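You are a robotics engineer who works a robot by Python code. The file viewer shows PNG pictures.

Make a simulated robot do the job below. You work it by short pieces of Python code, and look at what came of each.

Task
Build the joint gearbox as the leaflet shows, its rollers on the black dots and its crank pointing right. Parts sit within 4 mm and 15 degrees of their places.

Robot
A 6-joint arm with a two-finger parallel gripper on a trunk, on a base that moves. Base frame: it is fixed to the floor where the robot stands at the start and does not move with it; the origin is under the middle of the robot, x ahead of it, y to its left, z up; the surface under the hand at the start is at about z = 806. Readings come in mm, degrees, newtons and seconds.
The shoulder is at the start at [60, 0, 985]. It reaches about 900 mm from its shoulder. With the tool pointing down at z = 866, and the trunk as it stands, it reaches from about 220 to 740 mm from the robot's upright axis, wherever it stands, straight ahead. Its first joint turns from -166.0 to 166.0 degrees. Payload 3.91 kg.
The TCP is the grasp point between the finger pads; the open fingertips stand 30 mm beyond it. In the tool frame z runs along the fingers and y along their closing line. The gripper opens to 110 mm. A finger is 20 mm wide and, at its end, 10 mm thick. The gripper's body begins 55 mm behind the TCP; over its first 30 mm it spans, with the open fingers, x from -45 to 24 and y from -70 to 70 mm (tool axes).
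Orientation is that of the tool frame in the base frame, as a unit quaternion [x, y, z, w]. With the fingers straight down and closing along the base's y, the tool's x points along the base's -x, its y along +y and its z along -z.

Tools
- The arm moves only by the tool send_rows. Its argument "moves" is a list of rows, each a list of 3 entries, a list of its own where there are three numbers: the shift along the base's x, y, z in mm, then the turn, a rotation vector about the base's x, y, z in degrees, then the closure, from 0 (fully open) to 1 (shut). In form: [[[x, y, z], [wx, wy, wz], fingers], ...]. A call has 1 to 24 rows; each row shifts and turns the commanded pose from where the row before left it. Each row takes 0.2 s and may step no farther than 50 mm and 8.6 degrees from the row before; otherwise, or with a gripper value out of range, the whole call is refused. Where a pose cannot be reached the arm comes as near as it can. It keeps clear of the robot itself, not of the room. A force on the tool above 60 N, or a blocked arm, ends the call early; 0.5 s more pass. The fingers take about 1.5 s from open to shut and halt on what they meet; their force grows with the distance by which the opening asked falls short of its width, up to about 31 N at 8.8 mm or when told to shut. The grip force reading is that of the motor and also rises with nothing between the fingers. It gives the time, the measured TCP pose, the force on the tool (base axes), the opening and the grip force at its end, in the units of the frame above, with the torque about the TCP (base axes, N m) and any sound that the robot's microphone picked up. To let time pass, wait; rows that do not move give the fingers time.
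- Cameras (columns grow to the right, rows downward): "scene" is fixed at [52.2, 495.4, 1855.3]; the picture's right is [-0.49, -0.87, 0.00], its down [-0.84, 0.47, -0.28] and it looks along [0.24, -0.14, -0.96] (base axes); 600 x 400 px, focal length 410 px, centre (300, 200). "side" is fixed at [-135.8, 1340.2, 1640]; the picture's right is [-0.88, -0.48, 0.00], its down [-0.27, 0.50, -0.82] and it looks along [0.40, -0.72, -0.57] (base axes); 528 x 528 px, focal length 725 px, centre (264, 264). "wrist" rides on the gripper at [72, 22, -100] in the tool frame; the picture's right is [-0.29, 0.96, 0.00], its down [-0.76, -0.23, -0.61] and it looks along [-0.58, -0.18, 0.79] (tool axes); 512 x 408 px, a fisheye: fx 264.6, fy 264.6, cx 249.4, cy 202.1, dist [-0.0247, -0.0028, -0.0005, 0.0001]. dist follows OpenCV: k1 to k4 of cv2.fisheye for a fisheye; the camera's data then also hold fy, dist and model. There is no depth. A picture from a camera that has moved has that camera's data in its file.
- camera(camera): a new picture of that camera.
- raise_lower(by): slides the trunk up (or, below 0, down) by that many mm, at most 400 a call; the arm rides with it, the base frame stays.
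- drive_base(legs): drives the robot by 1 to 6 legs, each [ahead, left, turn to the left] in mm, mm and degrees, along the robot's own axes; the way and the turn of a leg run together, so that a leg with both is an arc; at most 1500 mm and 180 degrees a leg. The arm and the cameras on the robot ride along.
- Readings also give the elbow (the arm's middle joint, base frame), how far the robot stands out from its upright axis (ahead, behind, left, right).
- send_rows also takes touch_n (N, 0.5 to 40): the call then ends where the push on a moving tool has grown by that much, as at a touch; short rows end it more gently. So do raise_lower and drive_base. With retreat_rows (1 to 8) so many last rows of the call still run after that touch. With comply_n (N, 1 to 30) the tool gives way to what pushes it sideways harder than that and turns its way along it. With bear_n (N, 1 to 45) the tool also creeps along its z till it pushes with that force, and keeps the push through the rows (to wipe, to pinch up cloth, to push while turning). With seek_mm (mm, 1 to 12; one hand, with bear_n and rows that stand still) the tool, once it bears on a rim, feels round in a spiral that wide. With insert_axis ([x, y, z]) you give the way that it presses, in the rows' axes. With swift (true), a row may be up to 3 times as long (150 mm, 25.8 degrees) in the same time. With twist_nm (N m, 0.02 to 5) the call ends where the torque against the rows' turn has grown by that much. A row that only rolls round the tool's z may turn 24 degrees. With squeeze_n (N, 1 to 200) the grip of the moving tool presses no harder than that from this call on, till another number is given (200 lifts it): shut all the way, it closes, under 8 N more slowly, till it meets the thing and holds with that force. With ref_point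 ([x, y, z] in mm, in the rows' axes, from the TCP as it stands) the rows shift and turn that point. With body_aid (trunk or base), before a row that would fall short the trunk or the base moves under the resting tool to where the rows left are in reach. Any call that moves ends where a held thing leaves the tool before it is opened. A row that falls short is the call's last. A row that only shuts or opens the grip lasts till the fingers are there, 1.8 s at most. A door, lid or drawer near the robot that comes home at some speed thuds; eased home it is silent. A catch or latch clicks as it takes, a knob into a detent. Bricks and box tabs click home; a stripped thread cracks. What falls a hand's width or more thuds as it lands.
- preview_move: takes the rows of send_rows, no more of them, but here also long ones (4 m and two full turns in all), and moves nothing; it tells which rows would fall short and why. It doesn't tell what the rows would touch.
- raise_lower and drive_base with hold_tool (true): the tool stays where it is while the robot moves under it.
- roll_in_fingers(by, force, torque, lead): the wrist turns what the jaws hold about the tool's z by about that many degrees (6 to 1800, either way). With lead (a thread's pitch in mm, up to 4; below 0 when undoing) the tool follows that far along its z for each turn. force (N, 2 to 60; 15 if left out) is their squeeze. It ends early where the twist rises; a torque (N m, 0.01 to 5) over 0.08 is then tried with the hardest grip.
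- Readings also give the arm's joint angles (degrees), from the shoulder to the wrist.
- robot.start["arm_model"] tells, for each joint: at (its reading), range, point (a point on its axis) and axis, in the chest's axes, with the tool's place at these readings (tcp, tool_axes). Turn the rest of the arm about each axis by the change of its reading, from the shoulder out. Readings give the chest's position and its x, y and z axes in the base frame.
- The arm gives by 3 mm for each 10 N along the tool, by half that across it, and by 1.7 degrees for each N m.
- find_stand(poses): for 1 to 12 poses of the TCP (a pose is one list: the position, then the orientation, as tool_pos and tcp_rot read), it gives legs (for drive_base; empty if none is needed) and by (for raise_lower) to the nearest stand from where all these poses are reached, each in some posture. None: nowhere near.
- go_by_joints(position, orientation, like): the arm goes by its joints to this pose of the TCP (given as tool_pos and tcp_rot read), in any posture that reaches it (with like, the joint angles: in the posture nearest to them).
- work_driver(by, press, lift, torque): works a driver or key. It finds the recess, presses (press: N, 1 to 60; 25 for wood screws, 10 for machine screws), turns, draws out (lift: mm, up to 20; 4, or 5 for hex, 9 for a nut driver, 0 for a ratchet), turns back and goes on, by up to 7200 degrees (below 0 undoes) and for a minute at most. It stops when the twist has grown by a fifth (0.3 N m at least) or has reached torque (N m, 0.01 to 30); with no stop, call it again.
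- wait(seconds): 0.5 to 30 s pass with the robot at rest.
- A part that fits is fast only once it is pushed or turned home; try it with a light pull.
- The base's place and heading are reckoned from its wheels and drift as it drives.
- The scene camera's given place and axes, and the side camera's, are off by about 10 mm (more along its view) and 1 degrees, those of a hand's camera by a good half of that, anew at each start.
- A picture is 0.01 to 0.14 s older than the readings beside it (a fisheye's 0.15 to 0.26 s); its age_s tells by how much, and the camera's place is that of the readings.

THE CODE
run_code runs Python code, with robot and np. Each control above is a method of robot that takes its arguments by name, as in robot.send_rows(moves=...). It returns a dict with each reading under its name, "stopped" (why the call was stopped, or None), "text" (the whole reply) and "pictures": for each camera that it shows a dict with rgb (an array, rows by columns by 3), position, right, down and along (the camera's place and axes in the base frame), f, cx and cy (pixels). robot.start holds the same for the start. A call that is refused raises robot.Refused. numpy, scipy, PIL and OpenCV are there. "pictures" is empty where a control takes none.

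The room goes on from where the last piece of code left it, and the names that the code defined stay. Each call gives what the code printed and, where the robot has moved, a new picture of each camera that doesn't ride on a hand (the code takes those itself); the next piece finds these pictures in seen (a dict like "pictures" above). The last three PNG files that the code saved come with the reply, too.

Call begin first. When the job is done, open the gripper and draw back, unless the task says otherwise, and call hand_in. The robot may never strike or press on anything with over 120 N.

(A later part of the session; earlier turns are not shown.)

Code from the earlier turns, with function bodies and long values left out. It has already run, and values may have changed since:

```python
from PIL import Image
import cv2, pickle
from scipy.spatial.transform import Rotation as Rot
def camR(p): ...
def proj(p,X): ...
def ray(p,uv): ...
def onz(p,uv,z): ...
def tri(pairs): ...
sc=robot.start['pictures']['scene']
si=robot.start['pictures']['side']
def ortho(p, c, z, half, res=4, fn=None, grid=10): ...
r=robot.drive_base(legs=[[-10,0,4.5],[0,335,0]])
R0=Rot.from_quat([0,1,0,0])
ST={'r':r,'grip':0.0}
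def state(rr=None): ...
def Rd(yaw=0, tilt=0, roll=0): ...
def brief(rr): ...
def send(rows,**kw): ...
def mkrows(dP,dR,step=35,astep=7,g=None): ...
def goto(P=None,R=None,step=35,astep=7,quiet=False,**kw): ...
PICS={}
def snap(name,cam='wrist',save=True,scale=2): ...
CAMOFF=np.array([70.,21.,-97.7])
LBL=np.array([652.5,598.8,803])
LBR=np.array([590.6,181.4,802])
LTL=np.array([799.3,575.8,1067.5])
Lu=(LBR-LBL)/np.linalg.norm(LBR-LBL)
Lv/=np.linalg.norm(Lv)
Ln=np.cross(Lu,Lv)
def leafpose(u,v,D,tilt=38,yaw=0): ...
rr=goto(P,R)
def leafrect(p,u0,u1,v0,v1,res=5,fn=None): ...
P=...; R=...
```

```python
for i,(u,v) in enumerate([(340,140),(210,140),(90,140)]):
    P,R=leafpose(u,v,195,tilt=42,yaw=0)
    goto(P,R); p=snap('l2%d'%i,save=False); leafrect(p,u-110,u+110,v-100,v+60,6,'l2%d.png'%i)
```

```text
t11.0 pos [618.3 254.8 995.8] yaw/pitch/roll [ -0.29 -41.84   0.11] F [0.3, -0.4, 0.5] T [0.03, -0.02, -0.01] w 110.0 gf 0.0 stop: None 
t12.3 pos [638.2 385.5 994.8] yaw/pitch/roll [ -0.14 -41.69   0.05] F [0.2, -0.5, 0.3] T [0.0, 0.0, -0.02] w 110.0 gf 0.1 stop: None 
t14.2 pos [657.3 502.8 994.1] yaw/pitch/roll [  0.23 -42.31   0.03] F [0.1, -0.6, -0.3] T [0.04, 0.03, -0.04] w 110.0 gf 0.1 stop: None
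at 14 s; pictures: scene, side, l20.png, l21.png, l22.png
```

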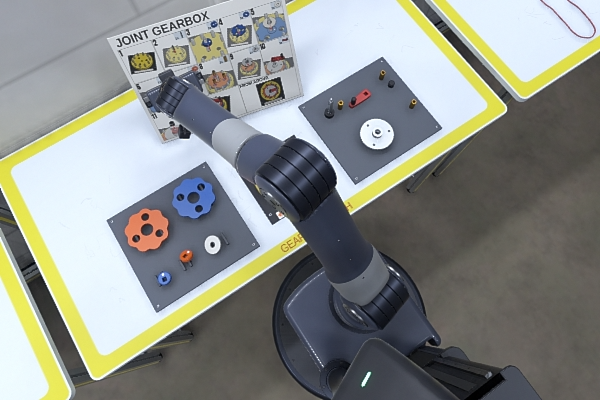

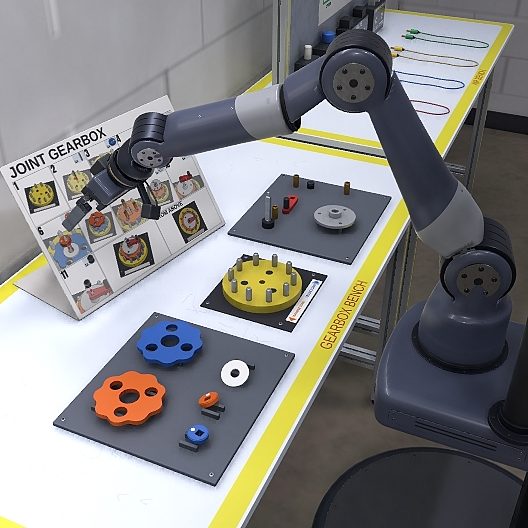

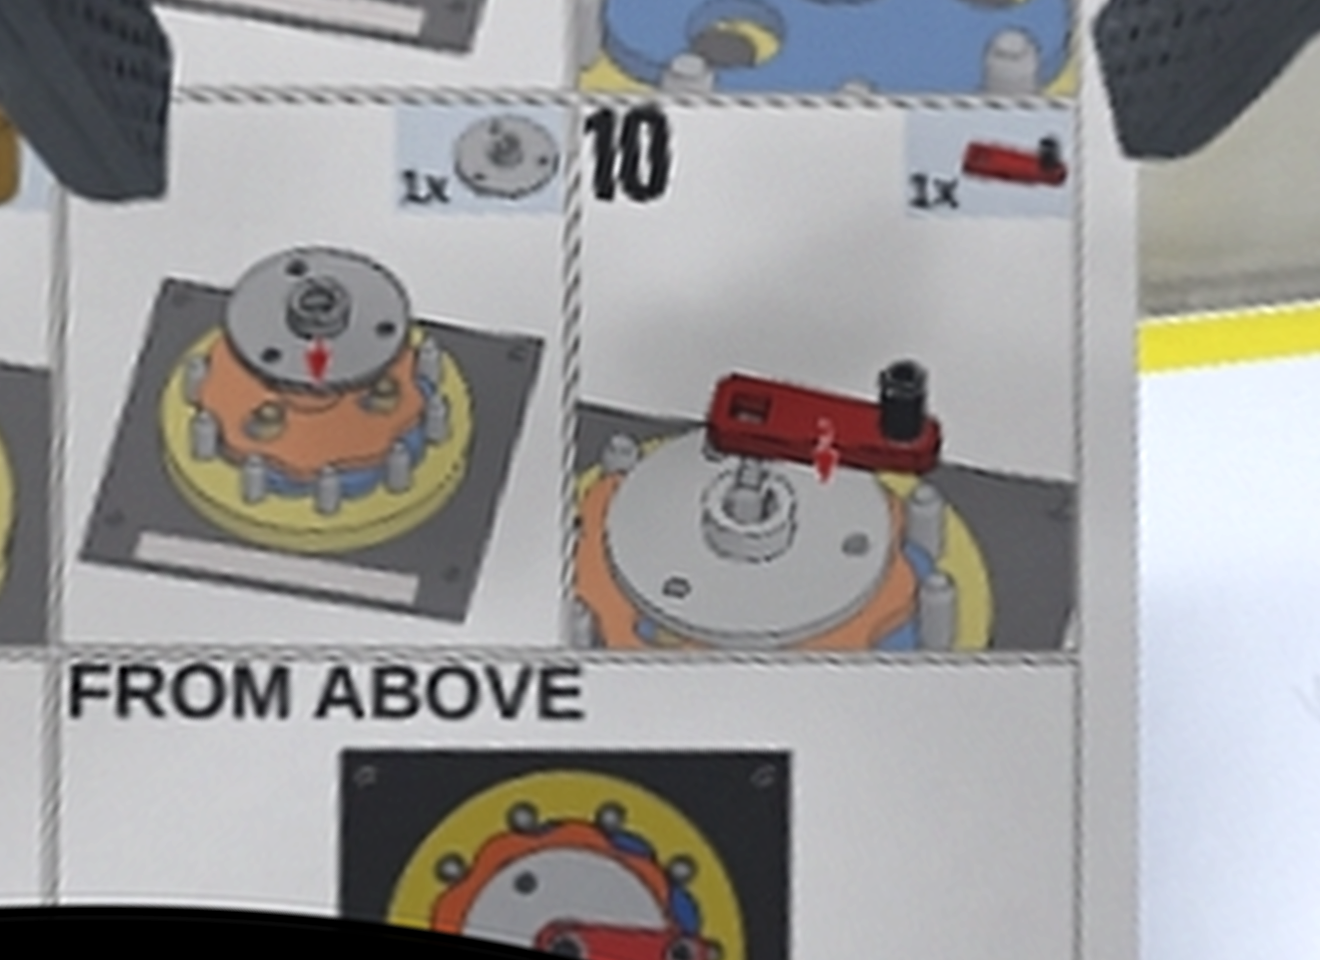

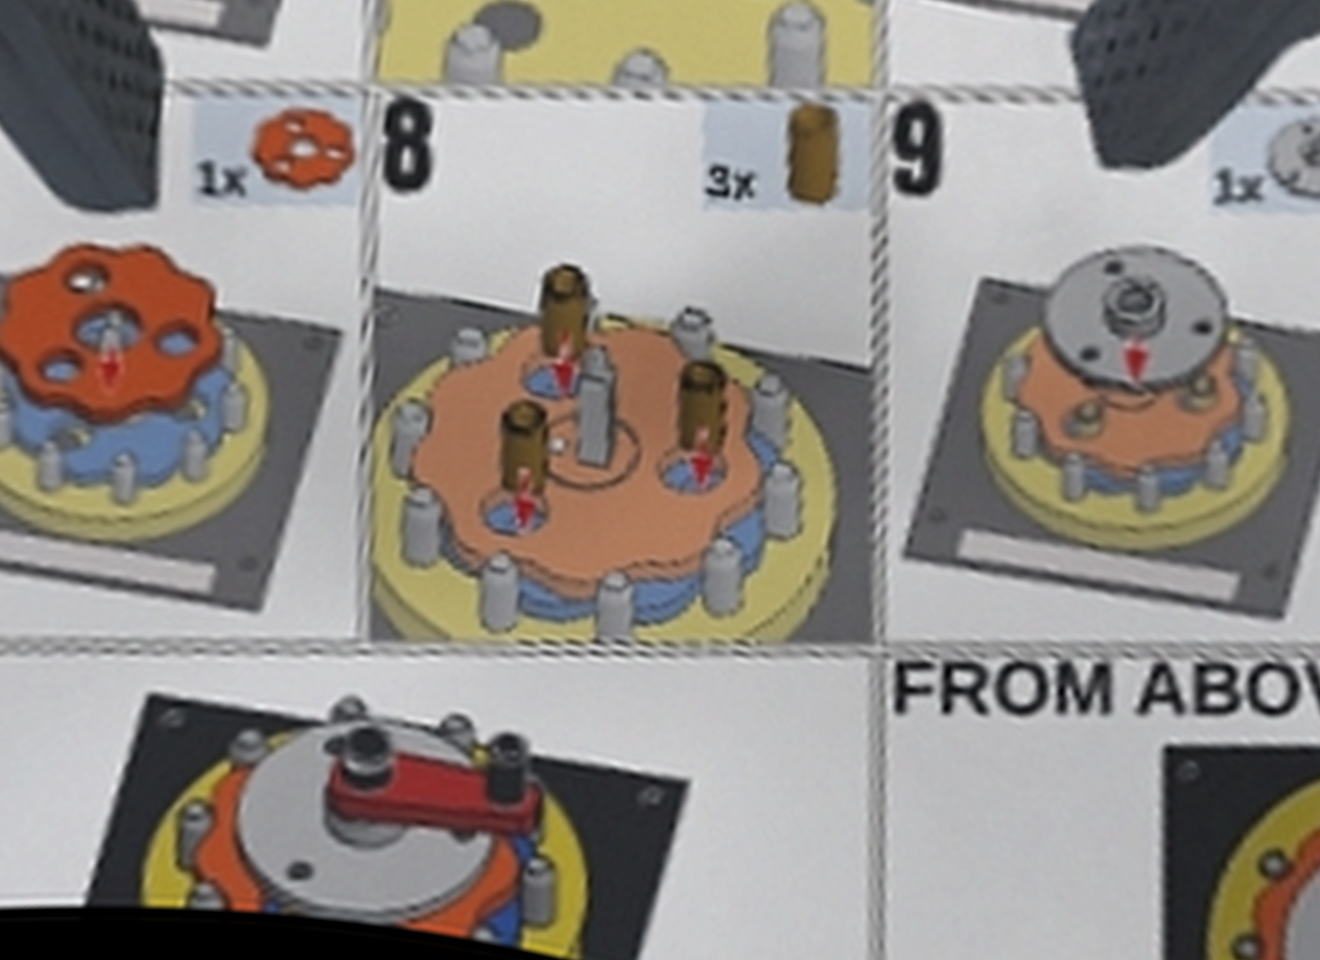

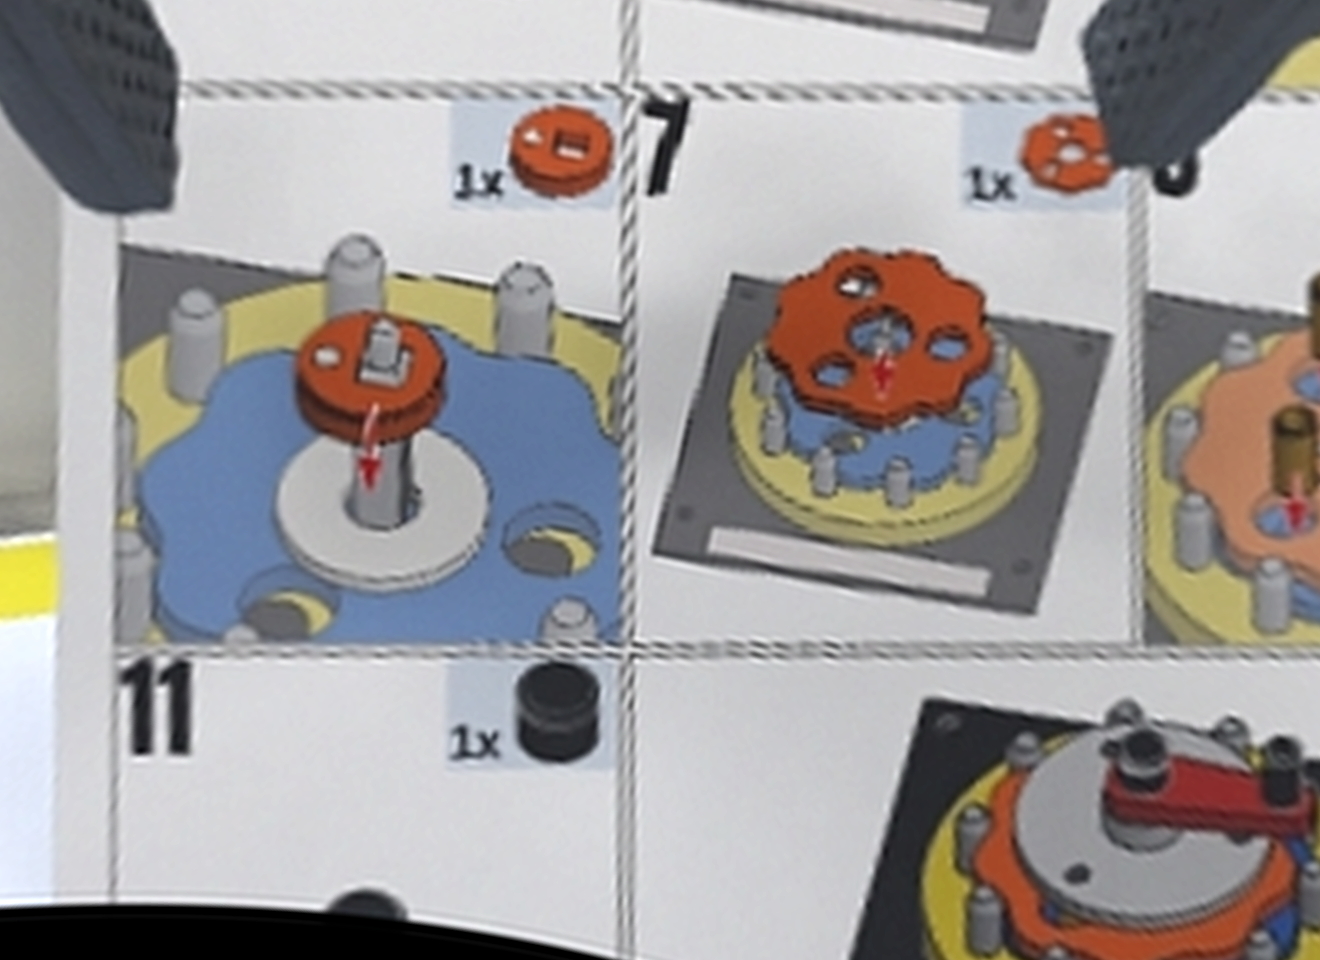

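```python
for i,(u,v) in enumerate([(70,62),(180,62),(320,62)]):
    P,R=leafpose(u,v,195,tilt=36,yaw=0)
    tips=[P+R.apply([x,y,30]) for x in(-10,10) for y in (-65,65)]
    print('clear',min((t-LBL)@Ln for t in tips),min(t[2] for t in tips))
    goto(P,R); p=snap('l3%d'%i,save=False); leafrect(p,u-80,u+80,v-70,v+45,8,'l3%d.png'%i)
```

```text
clear 35.957069479688656 884.3491165606771
t15.4 pos [616.6 527.5 916.4] yaw/pitch/roll [  0.4  -36.11  -0.13] F [0.3, 0.3, 0.5] T [0.01, 0.01, 0.02] w 110.0 gf 0.2 stop: None 
clear 35.957069479688634 884.0884320980186
t16.6 pos [604.1 422.4 914.3] yaw/pitch/roll [ -0.27 -35.64   0.09] F [0.6, -0.4, -0.1] T [-0.01, -0.02, -0.01] w 110.0 gf 0.0 stop: None 
clear 35.9570694796886 883.7566518728169
t18.6 pos [582.2 279.6 914.4] yaw/pitch/roll [ -0.49 -36.36   0.4 ] F [-0.1, 0.3, 0.4] T [0.02, 0.01, -0.01] w 110.0 gf 0.0 stop: None
at 19 s; pictures: scene, side, l30.png, l31.png, l32.png
```

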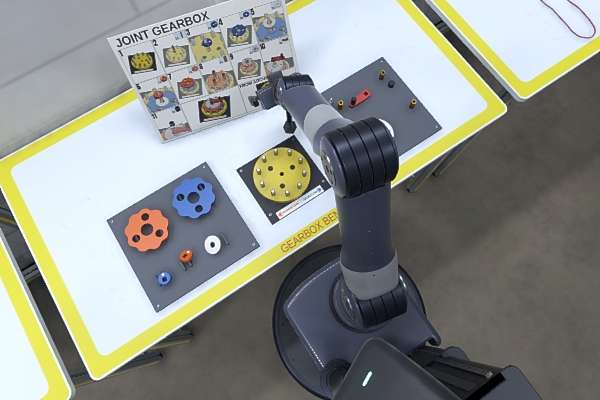

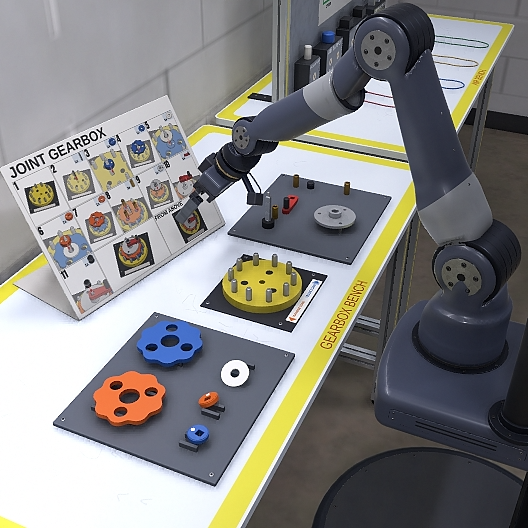

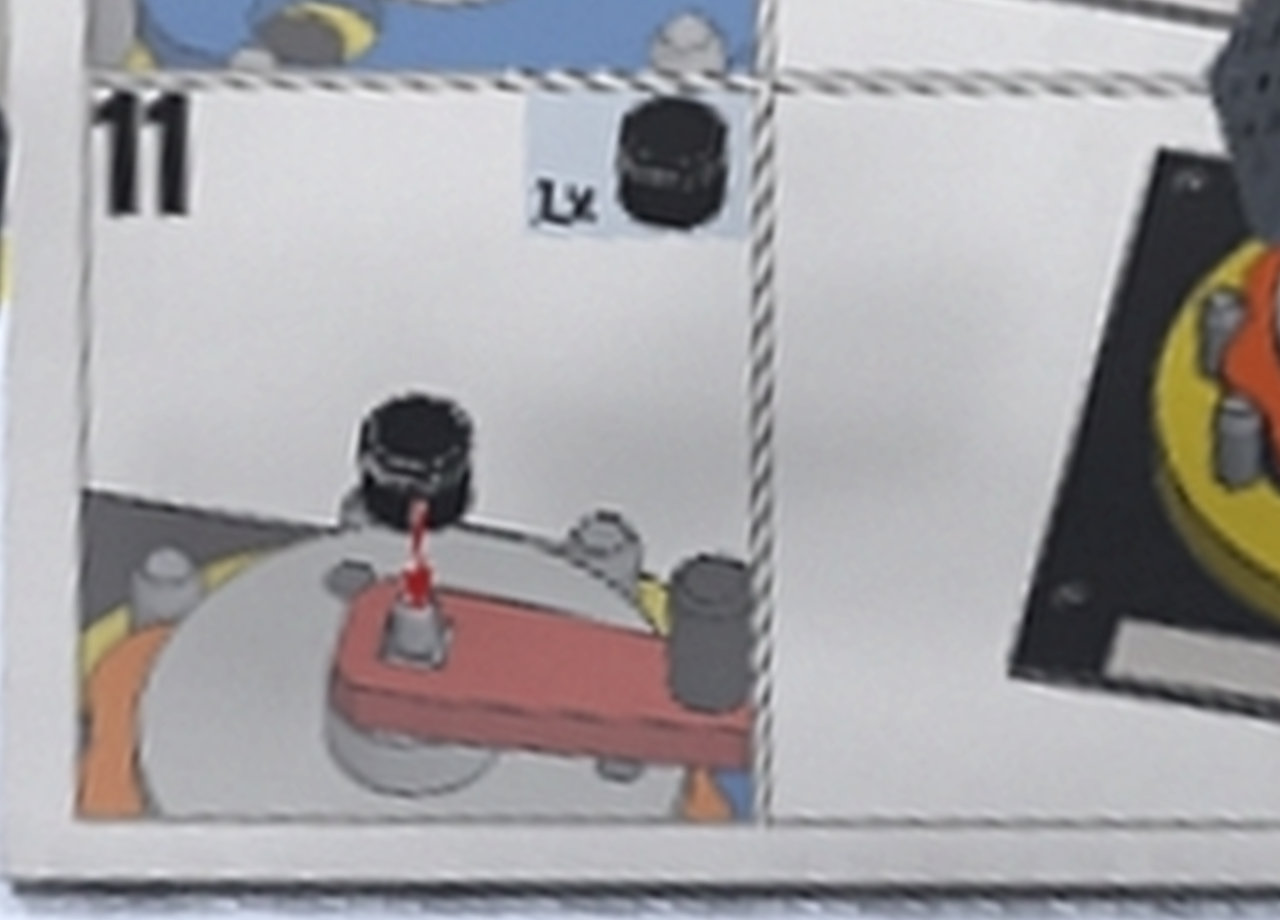

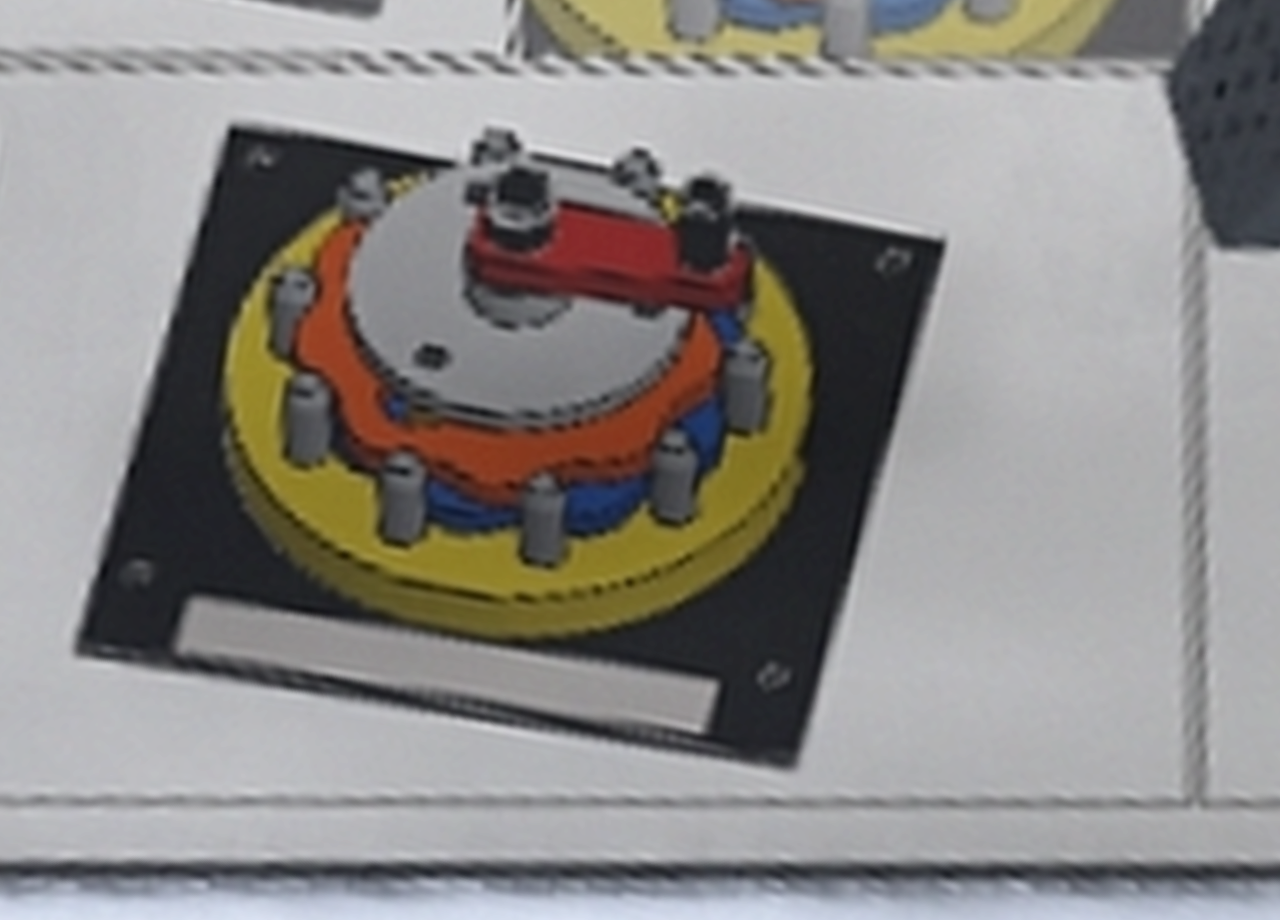

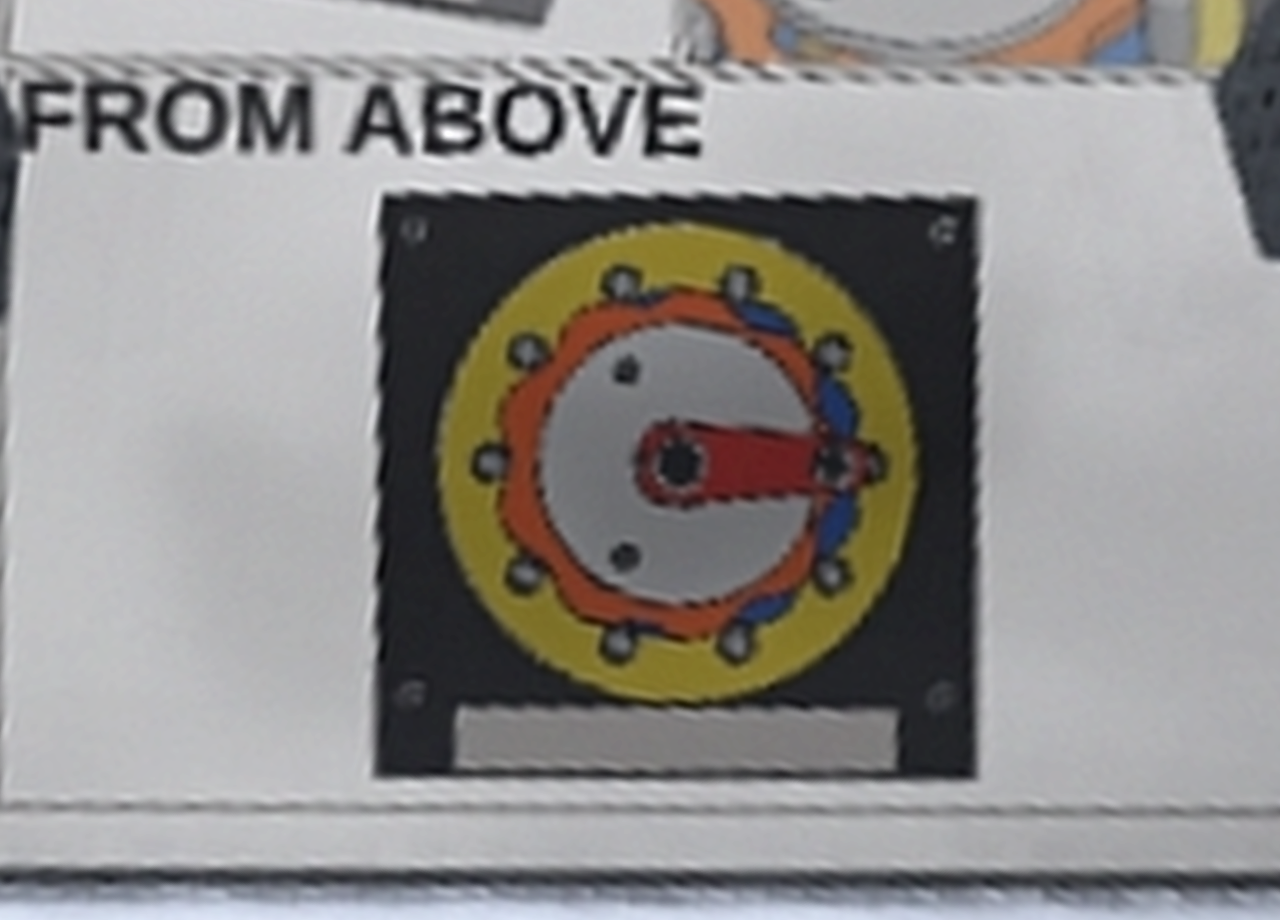

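```python
goto([480,330,990],Rd(0,10))
goto([410,355,930],Rd(0))
snap('h0')
goto([410,355,900],Rd(0))
p=snap('h1'); ortho(p,(400,355),822,105,5,'o.png');
print(ST['r']['text'])
```

```text
t19.9 pos [479.2 329.4 990.6] yaw/pitch/roll [  0.02 -10.21  -0.23] F [-0.4, -0.4, 0.8] T [0.02, 0.04, 0.02] w 110.0 gf 0.0 stop: None 
t21.0 pos [409.2 356.  928.6] yaw/pitch/roll [0.11 0.23 0.  ] F [-0.3, 0.3, -0.5] T [-0.04, 0.03, 0.0] w 110.0 gf 0.1 stop: None 
t21.6 pos [409.9 355.7 899.6] yaw/pitch/roll [0.11 0.34 0.  ] F [0.0, -0.8, -0.1] T [0.01, -0.02, -0.02] w 110.0 gf 0.0 stop: None 
clock: 21.6
tool_pos: [409.9, 355.7, 899.6]
tcp_rot: [-0.001, 1.0, 0.0, -0.003]
contact_force: [0.0, -0.8, -0.1]
torque: [0.01, -0.02, -0.02]
grip_width: 110.0
finger_force: 0.0
joint angles: [2.0, 26.2, 0.0, 99.4, 0.1, 54.7, 2.4]
elbow: [155.8, 341.0, 1323.5]
joints allow a turn about the tool's z of: [170.0, -170.0]
trunk travel left (down, up): [-425.0, 165.0]
robot x, y, heading: [-36.1, 335.3, 4.5]
stands out: [495.0, 296.0, 296.0, 296.0]
chest position: [-37.5, 334.2, 985.5]
chest axes: [[0.997, 0.0774, -0.0006], [-0.0774, 0.997, -0.0004], [0.0005, 0.0005, 1.0]]
at 22 s; pictures: scene, side, h0.png, h1.png, o.png
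```

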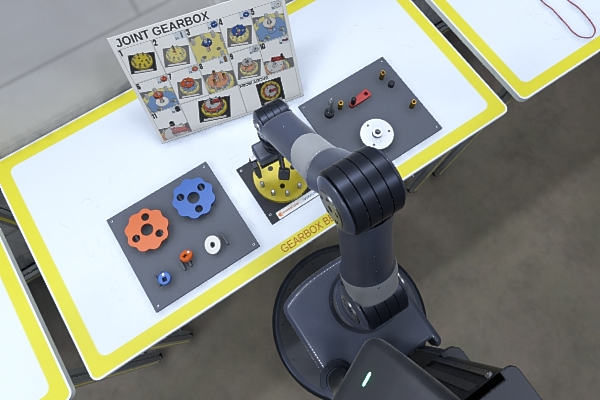

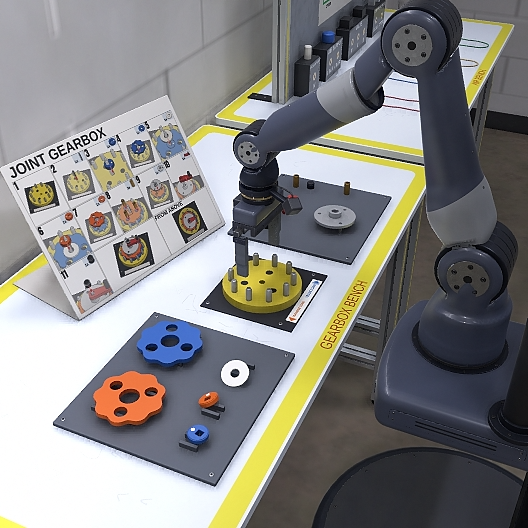

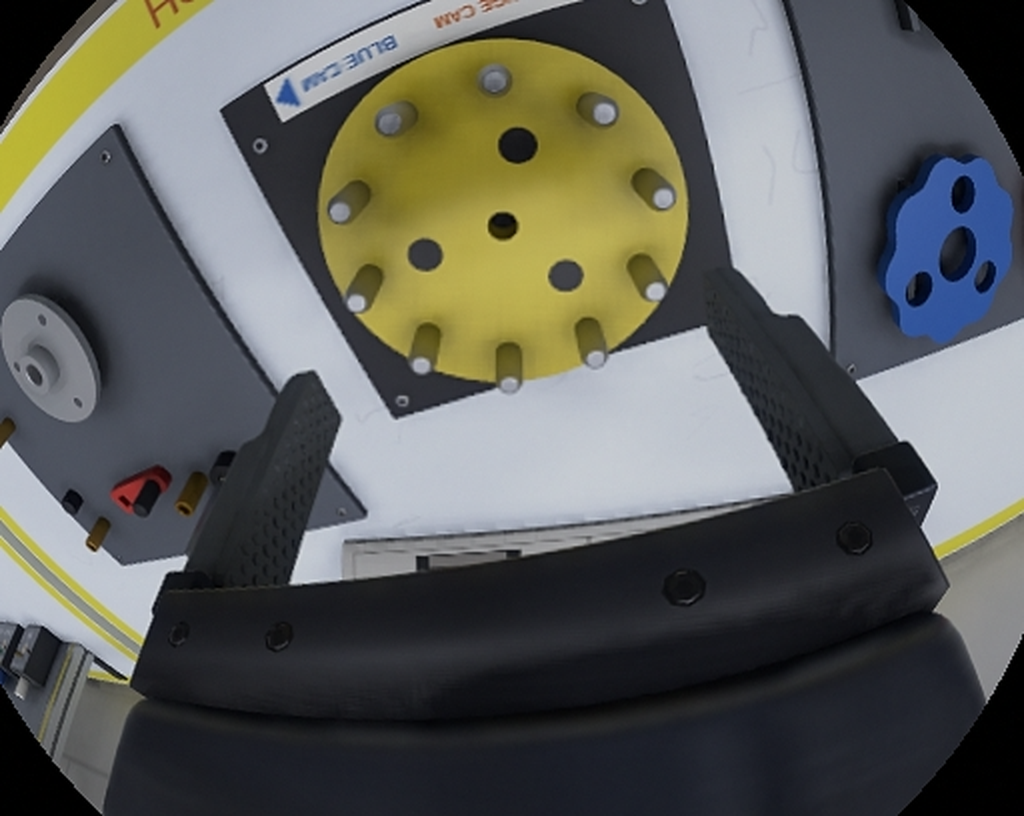

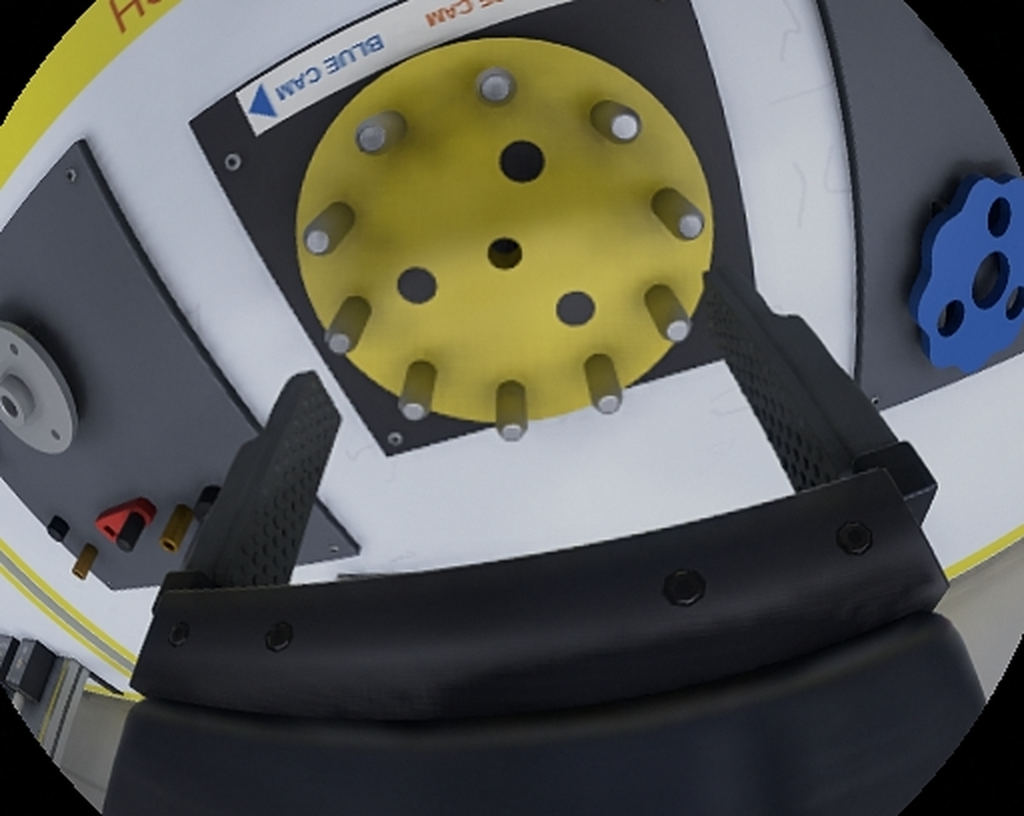

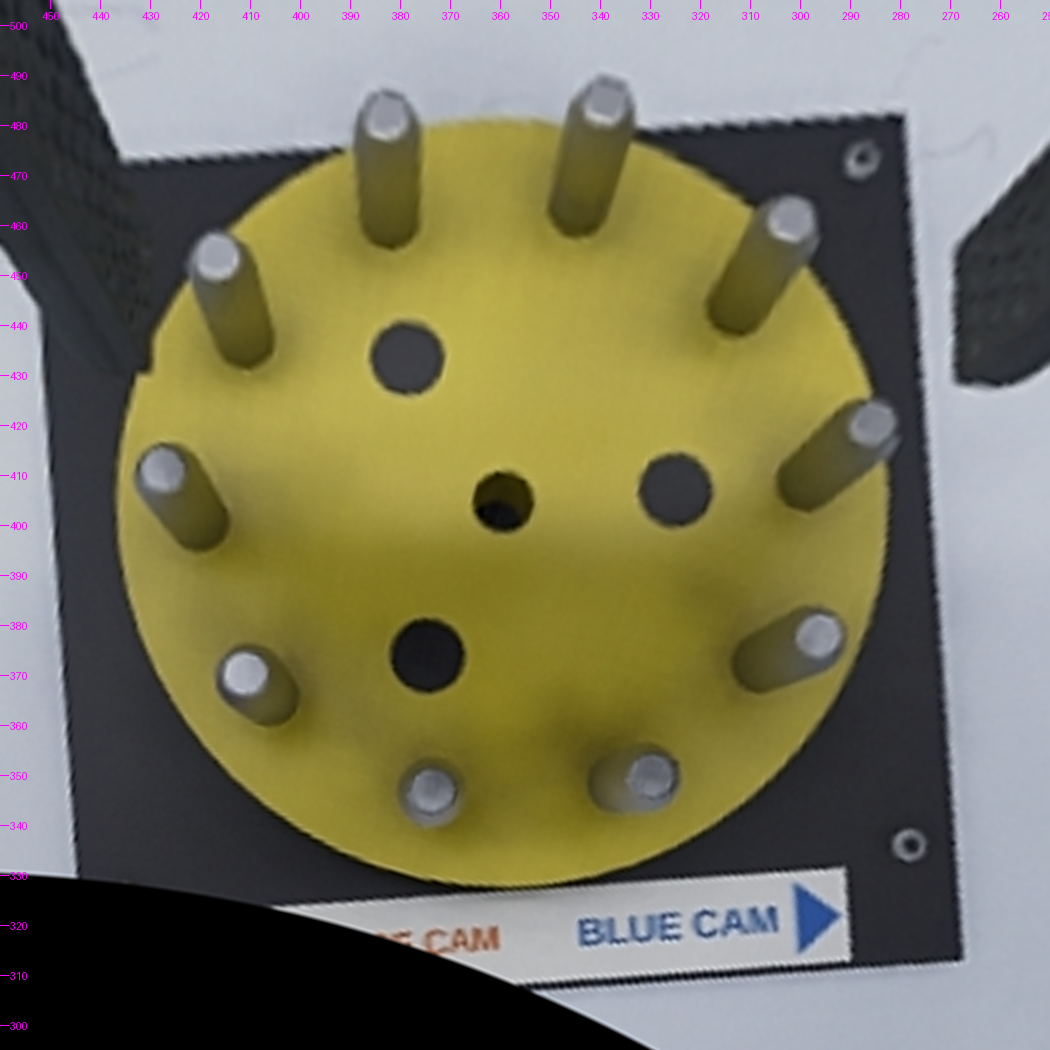

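```python
HC=np.array([404,359,822.])
views=[(45,0,905,10),(90,0,905,10),(135,0,905,10),(90,0,980,30),(45,-20,930,-10),(0,-25,920,-20),(0,0,1000,40),(-45,0,905,10),(-90,0,905,10),(-135,0,905,10),(-90,0,980,30),(-45,-20,930,-10),(0,15,930,60)]
for i,(yaw,tilt,z,off) in enumerate(views):
    d=Rot.from_euler('z',yaw,degrees=True).apply([off,0,0])
    goto([HC[0]+d[0],HC[1]+d[1],z],Rd(yaw,tilt),astep=8)
    snap('c%d'%i,save=False)
ims=[np.array(Image.fromarray(PICS['c%d'%i]['rgb'])) for i in range(12)]
Image.fromarray(np.vstack([np.hstack(ims[j*4:j*4+4]) for j in range(3)])).save('m.png')
for i in range(13):
    p=PICS['c%d'%i]; print(p['R'].inv().apply(p['position']-p['P']), p['R'].inv().apply(p['along'])*100,p['R'].inv().apply(p['right'])*100)
```

```text
t23.1 pos [410.7 364.4 905.6] yaw/pitch/roll [45.28  0.11  0.04] F [0.6, -0.2, -0.3] T [-0.03, 0.01, 0.0] w 110.0 gf 0.0 stop: None 
t24.7 pos [402.6 371.4 905.9] yaw/pitch/roll [90.   -0.24  0.24] F [-1.0, -0.6, 0.0] T [0.03, -0.05, 0.01] w 110.0 gf 0.0 stop: None 
t26.3 pos [398.1 364.4 903.8] yaw/pitch/roll [135.08  -0.04  -0.11] F [0.3, 0.1, -0.6] T [-0.02, 0.0, 0.03] w 110.0 gf 0.1 stop: None 
t28.0 pos [404.3 389.3 979.4] yaw/pitch/roll [89.35 -0.   -0.32] F [0.1, -0.4, -0.7] T [0.01, -0.03, 0.01] w 110.0 gf 0.0 stop: None 
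t29.8 pos [397.7 351.8 929.9] yaw/pitch/roll [44.79 19.7   0.27] F [0.5, -1.3, 0.0] T [-0.03, 0.02, -0.01] w 110.0 gf 0.0 stop: None 
t31.4 pos [383.6 359.8 920.5] yaw/pitch/roll [ 0.1  25.29 -0.1 ] F [0.8, 0.5, -0.6] T [0.03, 0.02, 0.0] w 110.0 gf 0.0 stop: None 
t32.8 pos [ 441.8  357.5 1001.9] yaw/pitch/roll [ 0.34 -0.23  0.11] F [0.5, -0.6, 0.0] T [0.01, -0.01, 0.0] w 110.0 gf 0.0 stop: None 
t34.5 pos [412.1 352.9 900.9] yaw/pitch/roll [-45.18   0.17  -0.19] F [-0.1, -0.2, 0.1] T [0.01, 0.0, -0.03] w 110.0 gf 0.0 stop: None 
t36.0 pos [404.  349.9 907.7] yaw/pitch/roll [-89.84  -0.08   0.24] F [0.7, 0.1, -0.4] T [-0.02, -0.01, -0.01] w 110.0 gf 0.1 stop: None 
t37.7 pos [396.5 350.9 904.3] yaw/pitch/roll [-134.82    0.3    -0.12] F [0.2, 0.3, 0.1] T [0.02, -0.01, -0.01] w 110.0 gf 0.2 stop: None 
t39.4 pos [404.  329.7 980.5] yaw/pitch/roll [-89.84  -0.08   0.08] F [-0.6, -0.2, -0.6] T [0.01, -0.03, 0.01] w 110.0 gf 0.1 stop: None 
t41.1 pos [397.5 366.  929.6] yaw/pitch/roll [-44.99  19.87   0.13] F [-0.8, 0.4, -0.4] T [0.04, 0.0, 0.0] w 110.0 gf 0.1 stop: None 
t43.3 pos [465.7 359.2 929.3] yaw/pitch/roll [ -0.22 -14.93  -0.09] F [0.2, -1.3, -0.4] T [0.0, -0.02, 0.0] w 110.0 gf 0.0 stop: None 
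[ 71.28  21.85 -98.25] [-58.37 -17.81  79.22] [-29.2   95.64  -0.01]
[ 72.88  20.62 -98.62] [-58.09 -17.65  79.45] [-29.19  95.64  -0.1 ]
[ 72.59  20.28 -99.19] [-58.22 -17.65  79.37] [-29.16  95.66  -0.12]
[ 70.65  21.54 -98.63] [-58.21 -17.55  79.39] [-28.96  95.71  -0.07]
[ 70.83  22.06 -98.71] [-58.1  -17.5   79.49] [-28.74  95.78   0.06]
[ 71.49  20.17 -98.97] [-58.12 -17.69  79.44] [-28.88  95.74   0.19]
[ 70.77  23.02 -97.54] [-58.15 -17.81  79.38] [-29.36  95.59  -0.07]
[  70.8    23.48 -100.07] [-58.27 -17.72  79.31] [-28.89  95.73   0.17]
[ 70.39  23.62 -98.7 ] [-57.99 -17.79  79.51] [-29.29  95.61   0.04]
[ 73.29  21.08 -99.06] [-58.1  -17.4   79.49] [-29.03  95.69  -0.27]
[ 72.3   23.14 -97.47] [-58.2  -17.75  79.36] [-29.2   95.64  -0.02]
[ 71.65  22.22 -98.99] [-58.15 -17.6   79.43] [-28.98  95.71  -0.  ]
[ 71.43  22.29 -98.88] [-58.13 -17.63  79.44] [-29.1   95.67  -0.07]
at 43 s; pictures: scene, side
```

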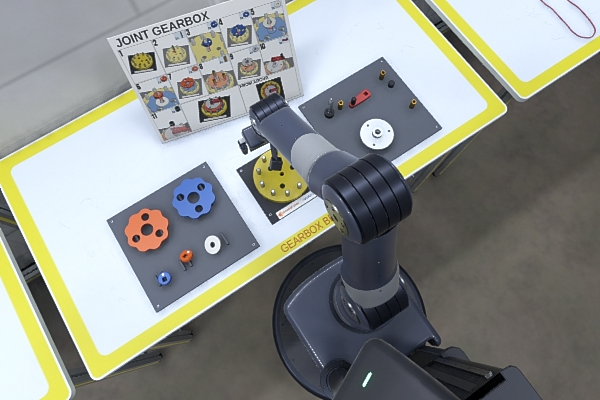

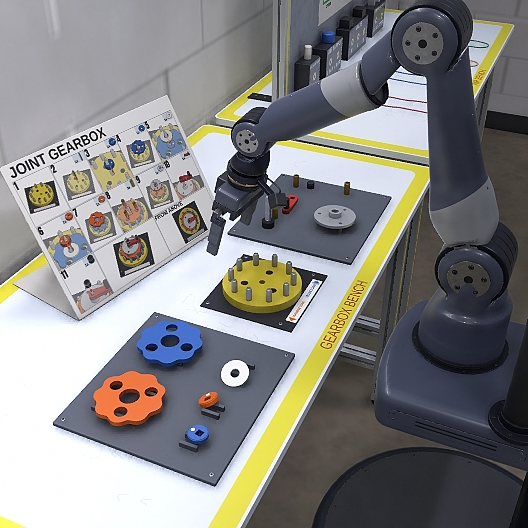

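```python
from scipy import ndimage as ndi
from scipy.optimize import least_squares
def o2w(c,half,res,rc,z):
    if np.isscalar(half): half=(half,half)
    return np.array([c[0]+half[0]-(rc[0]+.5)/res,c[1]+half[1]-(rc[1]+.5)/res,z])
def dotfind(p,X,rad=7.3,half=16,res=8):
    im=ortho(p,X[:2],X[2],half,res,grid=0).astype(float)
    yel=(im[...,0]+im[...,1])/2-im[...,2]
    t=np.percentile(yel,70)
    m=yel<0.45*t
    lab,n=ndi.label(m)
    best=None
    for i in range(1,n+1):
        mm=lab==i; a=mm.sum()/res**2
        if abs(a/(np.pi*rad**2)-1)<0.3:
            rc=np.array(ndi.center_of_mass(mm)); 
            yy,xx=np.nonzero(mm); ev=np.linalg.eigvalsh(np.cov(yy,xx))
            if ev[1]/ev[0]<1.25: best=(proj(p,o2w(X,half,res,rc,X[2])),np.sqrt(a/np.pi))
    return best
D0=[np.array([407.2,325,822.]),np.array([433.5,378.5,822.]),np.array([374,374.5,822.])]
names=['h0','h1']+['c%d'%i for i in range(13)]
obs=[]
for n in names:
    out=[]
    for j,X in enumerate(D0):
        b=dotfind(PICS[n],X)
        if b: obs.append((n,j,b[0])); out.append((j,onz(PICS[n],b[0],822)[:2],round(b[1],2)))
    print(n,out)
```

```text
h0 [(0, array([404.44, 326.2 ]), np.float64(7.28)), (1, array([430.8 , 379.88]), np.float64(7.26)), (2, array([371.37, 375.82]), np.float64(7.31))]
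h1 [(0, array([406.82, 324.82]), np.float64(7.3)), (1, array([433.28, 378.57]), np.float64(7.3)), (2, array([373.8 , 374.56]), np.float64(7.37))]
c0 [(0, array([406.33, 324.52]), np.float64(7.43)), (1, array([430.37, 379.65]), np.float64(7.33)), (2, array([370.68, 373.23]), np.float64(7.41))]
c1 [(0, array([403.83, 323.85]), np.float64(7.44)), (1, array([427.91, 379.  ]), np.float64(7.33)), (2, array([367.96, 372.47]), np.float64(7.41))]
c2 [(0, array([404.83, 322.17]), np.float64(7.4)), (1, array([429.12, 376.97]), np.float64(7.28)), (2, array([369.53, 370.48]), np.float64(7.36))]
c3 [(0, array([401.43, 323.56]), np.float64(7.3)), (1, array([428.42, 376.96]), np.float64(7.17)), (2, array([368.59, 373.61]), np.float64(7.28))]
c4 [(0, array([403.81, 324.13]), np.float64(7.23)), (1, array([431.01, 376.62]), np.float64(7.14)), (2, array([372.06, 374.08]), np.float64(7.19))]
c5 [(0, array([404.34, 321.97]), np.float64(7.29)), (1, array([432.04, 374.56]), np.float64(7.14)), (2, array([372.87, 372.36]), np.float64(7.26))]
c6 [(0, array([404.78, 325.58]), np.float64(7.24)), (1, array([431.02, 379.05]), np.float64(7.22)), (2, array([371.68, 375.11]), np.float64(7.25))]
c7 [(0, array([406.26, 323.23]), np.float64(7.23)), (1, array([433.4 , 376.01]), np.float64(7.3)), (2, array([374.  , 372.91]), np.float64(7.33))]
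c8 [(0, array([406.09, 320.03]), np.float64(7.33)), (1, array([434.15, 372.9 ]), np.float64(7.37)), (2, array([374.16, 370.77]), np.float64(7.38))]
c9 [(0, array([404.43, 320.66]), np.float64(7.31)), (1, array([431.35, 374.13]), np.float64(7.37)), (2, array([371.72, 370.85]), np.float64(7.3))]
c10 [(0, array([407.99, 321.88]), np.float64(7.22)), (1, array([433.5 , 375.98]), np.float64(7.28)), (2, array([373.79, 370.97]), np.float64(7.27))]
c11 [(0, array([407.48, 326.83]), np.float64(7.09)), (1, array([431.97, 380.25]), np.float64(7.19)), (2, array([373.22, 374.43]), np.float64(7.2))]
c12 [(0, array([404.67, 325.81]), np.float64(7.35)), (1, array([431.09, 379.5 ]), np.float64(7.32))]
at 43 s; pictures: none, as the robot has not moved
```

```python
def wait(s=0.5,quiet=True):
    rr=robot.wait(seconds=s); state(rr)
    if not quiet: brief(rr)
    return rr
def dots(p):
    o=[dotfind(p,X) for X in D0]; o=[onz(p,b[0],822)[:2] for b in o]
    d=o[1]-o[0]; return np.mean(o,0), round(np.degrees(np.arctan2(d[0],d[1])),2)
for yaw in (0,40,0,-40,0):
    goto([410,359,910],Rd(yaw),astep=8)
    p=snap('t',save=False); print('  ',p['position'],p['age_s'],dots(p))
    for k in range(2):
        wait(0.5,False)
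        p=snap('t',save=False); print('  ',p['position'],p['age_s'],dots(p))
```

```text
t44.2 pos [409.7 358.  910.3] yaw/pitch/roll [-0.23  0.11 -0.11] F [1.0, -0.2, -0.3] T [0.03, 0.04, -0.03] w 110.0 gf 0.0 stop: None 
   [ 339.8  380.7 1009. ] 0.204 (array([400.21, 359.38]), np.float64(25.85))
t44.7 pos [409.9 357.7 909.9] yaw/pitch/roll [-0.34  0.11 -0.11] F [-0.2, 1.1, 0.2] T [0.01, 0.06, 0.01] w 110.0 gf 0.1 stop: None 
   [ 340.   380.5 1008.7] 0.214 (array([404.26, 359.1 ]), np.float64(26.12))
t45.2 pos [410.  357.7 910. ] yaw/pitch/roll [-0.34  0.11 -0.11] F [0.6, -0.2, 0.7] T [0.01, -0.01, 0.01] w 110.0 gf 0.0 stop: None 
   [ 340.   380.5 1008.7] 0.225 (array([404.05, 359.05]), np.float64(26.1))
t46.7 pos [410.1 360.3 910. ] yaw/pitch/roll [40.39 -0.01  0.36] F [0.5, -0.5, -0.6] T [0.04, 0.05, -0.01] w 110.0 gf 0.0 stop: None 
   [ 342.2  330.4 1008.3] 0.223 (array([402.19, 359.19]), np.float64(23.98))
t47.2 pos [410.1 360.2 910.1] yaw/pitch/roll [40.35  0.03  0.25] F [0.1, -0.1, 0.6] T [0.04, 0.01, 0.02] w 110.0 gf 0.1 stop: None 
   [ 342.2  330.5 1008.4] 0.201 (array([401.86, 359.44]), np.float64(25.95))
t47.7 pos [410.1 360.3 910.1] yaw/pitch/roll [40.24  0.03  0.25] F [0.2, 0.3, 0.9] T [0.0, -0.03, 0.0] w 110.0 gf 0.1 stop: None 
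   [ 340.5  330.1 1010.1] 0.211 (array([401.29, 359.2 ]), np.float64(25.94))
t49.3 pos [408.3 359.1 911.6] yaw/pitch/roll [-0.23 -0.12 -0.34] F [-0.1, -0.1, 0.6] T [-0.01, 0.01, 0.02] w 110.0 gf 0.1 stop: None 
   [ 337.4  380.5 1009.1] 0.21 (array([403.82, 358.7 ]), np.float64(29.25))
t49.8 pos [408.3 359.1 911.4] yaw/pitch/roll [-0.11 -0.11 -0.34] F [-0.7, 0.3, -0.6] T [-0.02, -0.01, 0.0] w 110.0 gf 0.0 stop: None 
   [ 337.7  380.2 1009.1] 0.221 (array([404.32, 358.62]), np.float64(26.19))
t50.3 pos [408.3 359.1 911.4] yaw/pitch/roll [ 0.   -0.11 -0.23] F [0.3, 0.1, 0.7] T [0.0, 0.02, 0.0] w 110.0 gf 0.2 stop: None 
   [ 337.7  380.1 1009.1] 0.231 (array([404.36, 358.53]), np.float64(26.23))
t51.9 pos [410.7 359.3 910. ] yaw/pitch/roll [-40.13  -0.08  -0.22] F [-0.1, -0.5, 0.2] T [-0.01, -0.03, -0.02] w 110.0 gf 0.0 stop: None 
   [ 369.   421.6 1008.3] 0.213 (array([403.66, 357.17]), np.float64(26.81))
t52.4 pos [411.2 359.8 909.6] yaw/pitch/roll [-39.88  -0.04  -0.11] F [-0.3, 0.8, -0.6] T [0.01, 0.03, -0.03] w 110.0 gf 0.1 stop: None 
   [ 370.   423.  1006.9] 0.224 (array([404.53, 358.31]), np.float64(26.2))
t52.9 pos [411.1 359.7 909.6] yaw/pitch/roll [-39.88  -0.04  -0.11] F [-0.8, 0.2, 0.0] T [-0.01, -0.02, -0.01] w 110.0 gf 0.2 stop: None 
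   [ 369.9  422.9 1006.9] 0.201 (array([404.41, 358.23]), np.float64(26.28))
t54.4 pos [409.1 359.8 909.6] yaw/pitch/roll [-0.23 -0.11  0.23] F [-0.9, -1.0, 0.0] T [-0.01, 0.0, 0.01] w 110.0 gf 0.1 stop: None 
   [ 338.9  381.3 1009.5] 0.217 (array([404.75, 359.68]), np.float64(26.26))
t54.9 pos [409.5 357.5 911.4] yaw/pitch/roll [-0.11 -0.11  0.23] F [0.4, 0.5, 0.6] T [0.02, -0.03, -0.02] w 110.0 gf 0.2 stop: None 
   [ 338.3  380.2 1009.7] 0.227 (array([403.95, 358.88]), np.float64(26.2))
t55.4 pos [409.5 357.6 911.4] yaw/pitch/roll [-0.11 -0.11  0.23] F [0.6, -0.3, -0.9] T [0.02, -0.01, -0.03] w 110.0 gf 0.1 stop: None 
   [ 338.3  380.2 1009.7] 0.205 (array([403.91, 358.81]), np.float64(26.18))
at 55 s; pictures: scene, side
```

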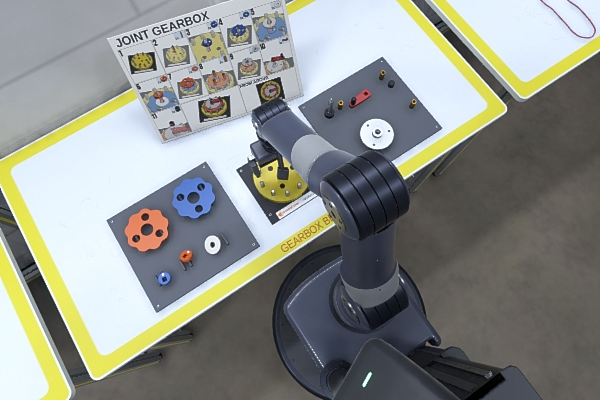

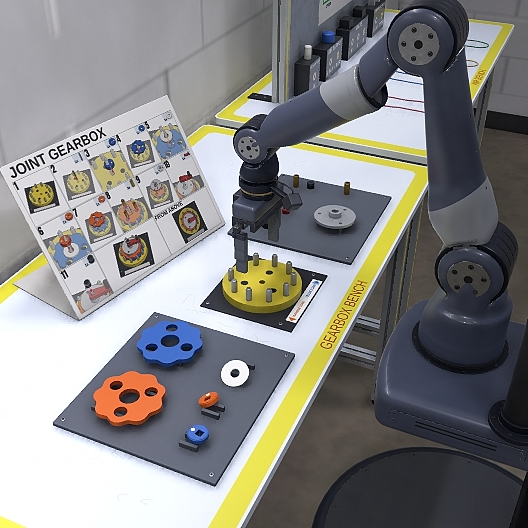

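```python
CM={'P':None,'R':None,'res':[]}
def resync():
    P,R=state(); CM['P']=P.copy(); CM['R']=R; CM['res']=[]
def addres():
    P,R=state(); CM['res'].append(np.r_[P-CM['P'],np.degrees((R*CM['R'].inv()).as_rotvec())])
def est():
    if not CM['res']: return CM['P'].copy(),CM['R']
    m=np.mean(CM['res'],0); return CM['P']+m[:3],Rot.from_rotvec(np.radians(m[3:]))*CM['R']
def send(rows,**kw):
    rr=robot.send_rows(moves=[[[float(a) for a in m[0]],[float(a) for a in m[1]],float(m[2])] for m in rows],**kw)
    state(rr); ST['grip']=float(rows[-1][2])
    if rr['stopped'] or any(k in kw for k in('bear_n','comply_n','seek_mm')): resync(); addres()
    else:
        for m in rows:
            CM['P']=CM['P']+np.array(m[0],float); CM['R']=Rot.from_rotvec(np.radians(m[1]))*CM['R']
    return rr
def goto(P=None,R=None,step=35,astep=8,quiet=False,**kw):
    P0,Rc=est()
    P=P0 if P is None else np.array(P,float); R=Rc if R is None else R
    rows=mkrows(P-P0,R*Rc.inv(),step,astep)
    while rows:
        rr=send(rows[:24],**kw); rows=rows[24:]
        if rr['stopped']: break
    if not quiet or rr['stopped']: brief(rr)
    return rr
def snap(name,cam='wrist',save=False,scale=2,w=0.7,add=True):
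    if w: wait(w)
    if add: addres()
    rr=robot.camera(camera=cam); p=dict(rr['pictures'][cam]); P,R=state(); p['P']=P; p['R']=R; p['w']=ST['r']['grip_width']
    p['CP']=CM['P'].copy(); p['CR']=CM['R']; p['EP'],p['ER']=est(); PICS[name]=p
    if save:
        h,w=p['rgb'].shape[:2]; Image.fromarray(p['rgb']).resize((w*scale,h*scale),Image.LANCZOS).save(name+'.png')
    return p
resync()
views=[(0,0,905,10),(45,0,905,10),(90,0,905,10),(135,0,905,10),(90,0,980,30),(45,-20,930,-10),(0,-25,920,-20),(0,0,1000,40),(0,0,905,10),(-45,0,905,10),(-90,0,905,10),(-135,0,905,10),(-90,0,980,30),(-45,-20,930,-10),(0,15,930,60),(0,0,905,-40),(0,0,905,10)]
for i,(yaw,tilt,z,off) in enumerate(views):
    d=Rot.from_euler('z',yaw,degrees=True).apply([off,0,0])
    P=np.array([HC[0]+d[0],HC[1]+d[1],z]); 
    rows=mkrows(P-CM['P'],Rd(yaw,tilt)*CM['R'].inv(),35,8); send(rows)
    p=snap('c%d'%i)
    print(i,CM['res'][-1], p['CR'].inv().apply(p['position']-p['CP']))
print(np.mean(CM['res'],0),np.std(CM['res'],0))
```

```text
0 [-0.2   0.3  -1.6   0.23 -0.11 -0.11] [ 71.2  22.4 -98.3]
1 [-0.67  1.33 -1.4  -0.26  0.02 -0.08] [ 69.96  23.05 -98.4 ]
2 [-0.5   1.2  -1.8  -0.16  0.16  0.08] [ 70.   20.9 -96.7]
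3 [-0.23 -0.07 -0.6   0.06 -0.15 -0.03] [ 70.81  20.79 -97.6 ]
4 [-0.9   1.5  -0.4  -0.24 -0.24 -0.16] [ 68.3  21.  -98. ]
5 [-0.83  1.27 -0.9  -0.2  -0.02 -0.07] [ 70.61  23.26 -97.32]
6 [-0.7   0.6  -0.5  -0.2   0.18  0.16] [ 70.14  22.9  -96.94]
7 [-1.4  -0.   -2.7  -0.23  0.34  0.11] [ 70.9  22.6 -97.4]
8 [ 2.7  -0.3  -1.3  -0.23  0.34  0.11] [ 69.3  22.6 -96.8]
9 [-0.87  0.37 -1.8  -0.11  0.04 -0.03] [ 72.44  22.13 -98.1 ]
10 [-1.9   0.9  -0.2   0.16  0.16 -0.  ] [ 71.8  21.1 -98.1]
11 [-0.63  0.67 -0.1   0.17  0.19 -0.08] [ 70.46  21.14 -97.7 ]
12 [-0.6   1.3  -1.9  -0.    0.32  0.08] [ 74.   21.4 -96.6]
13 [-0.63  1.33  0.2   0.02 -0.04 -0.17] [ 72.52  23.12 -99.28]
14 [-0.1   0.7  -0.   -0.21  0.3  -0.14] [ 70.69  22.6  -97.83]
15 [-2.4  -1.1  -0.5  -0.23  0.11 -0.23] [ 72.2  21.3 -97. ]
16 [-1.5  -1.4  -2.   -0.11  0.   -0.11] [ 71.8  22.1 -96.3]
[-0.67  0.51 -1.03 -0.09  0.09 -0.04] [1.03 0.83 0.82 0.16 0.17 0.11]
at 93 s; pictures: scene, side
```

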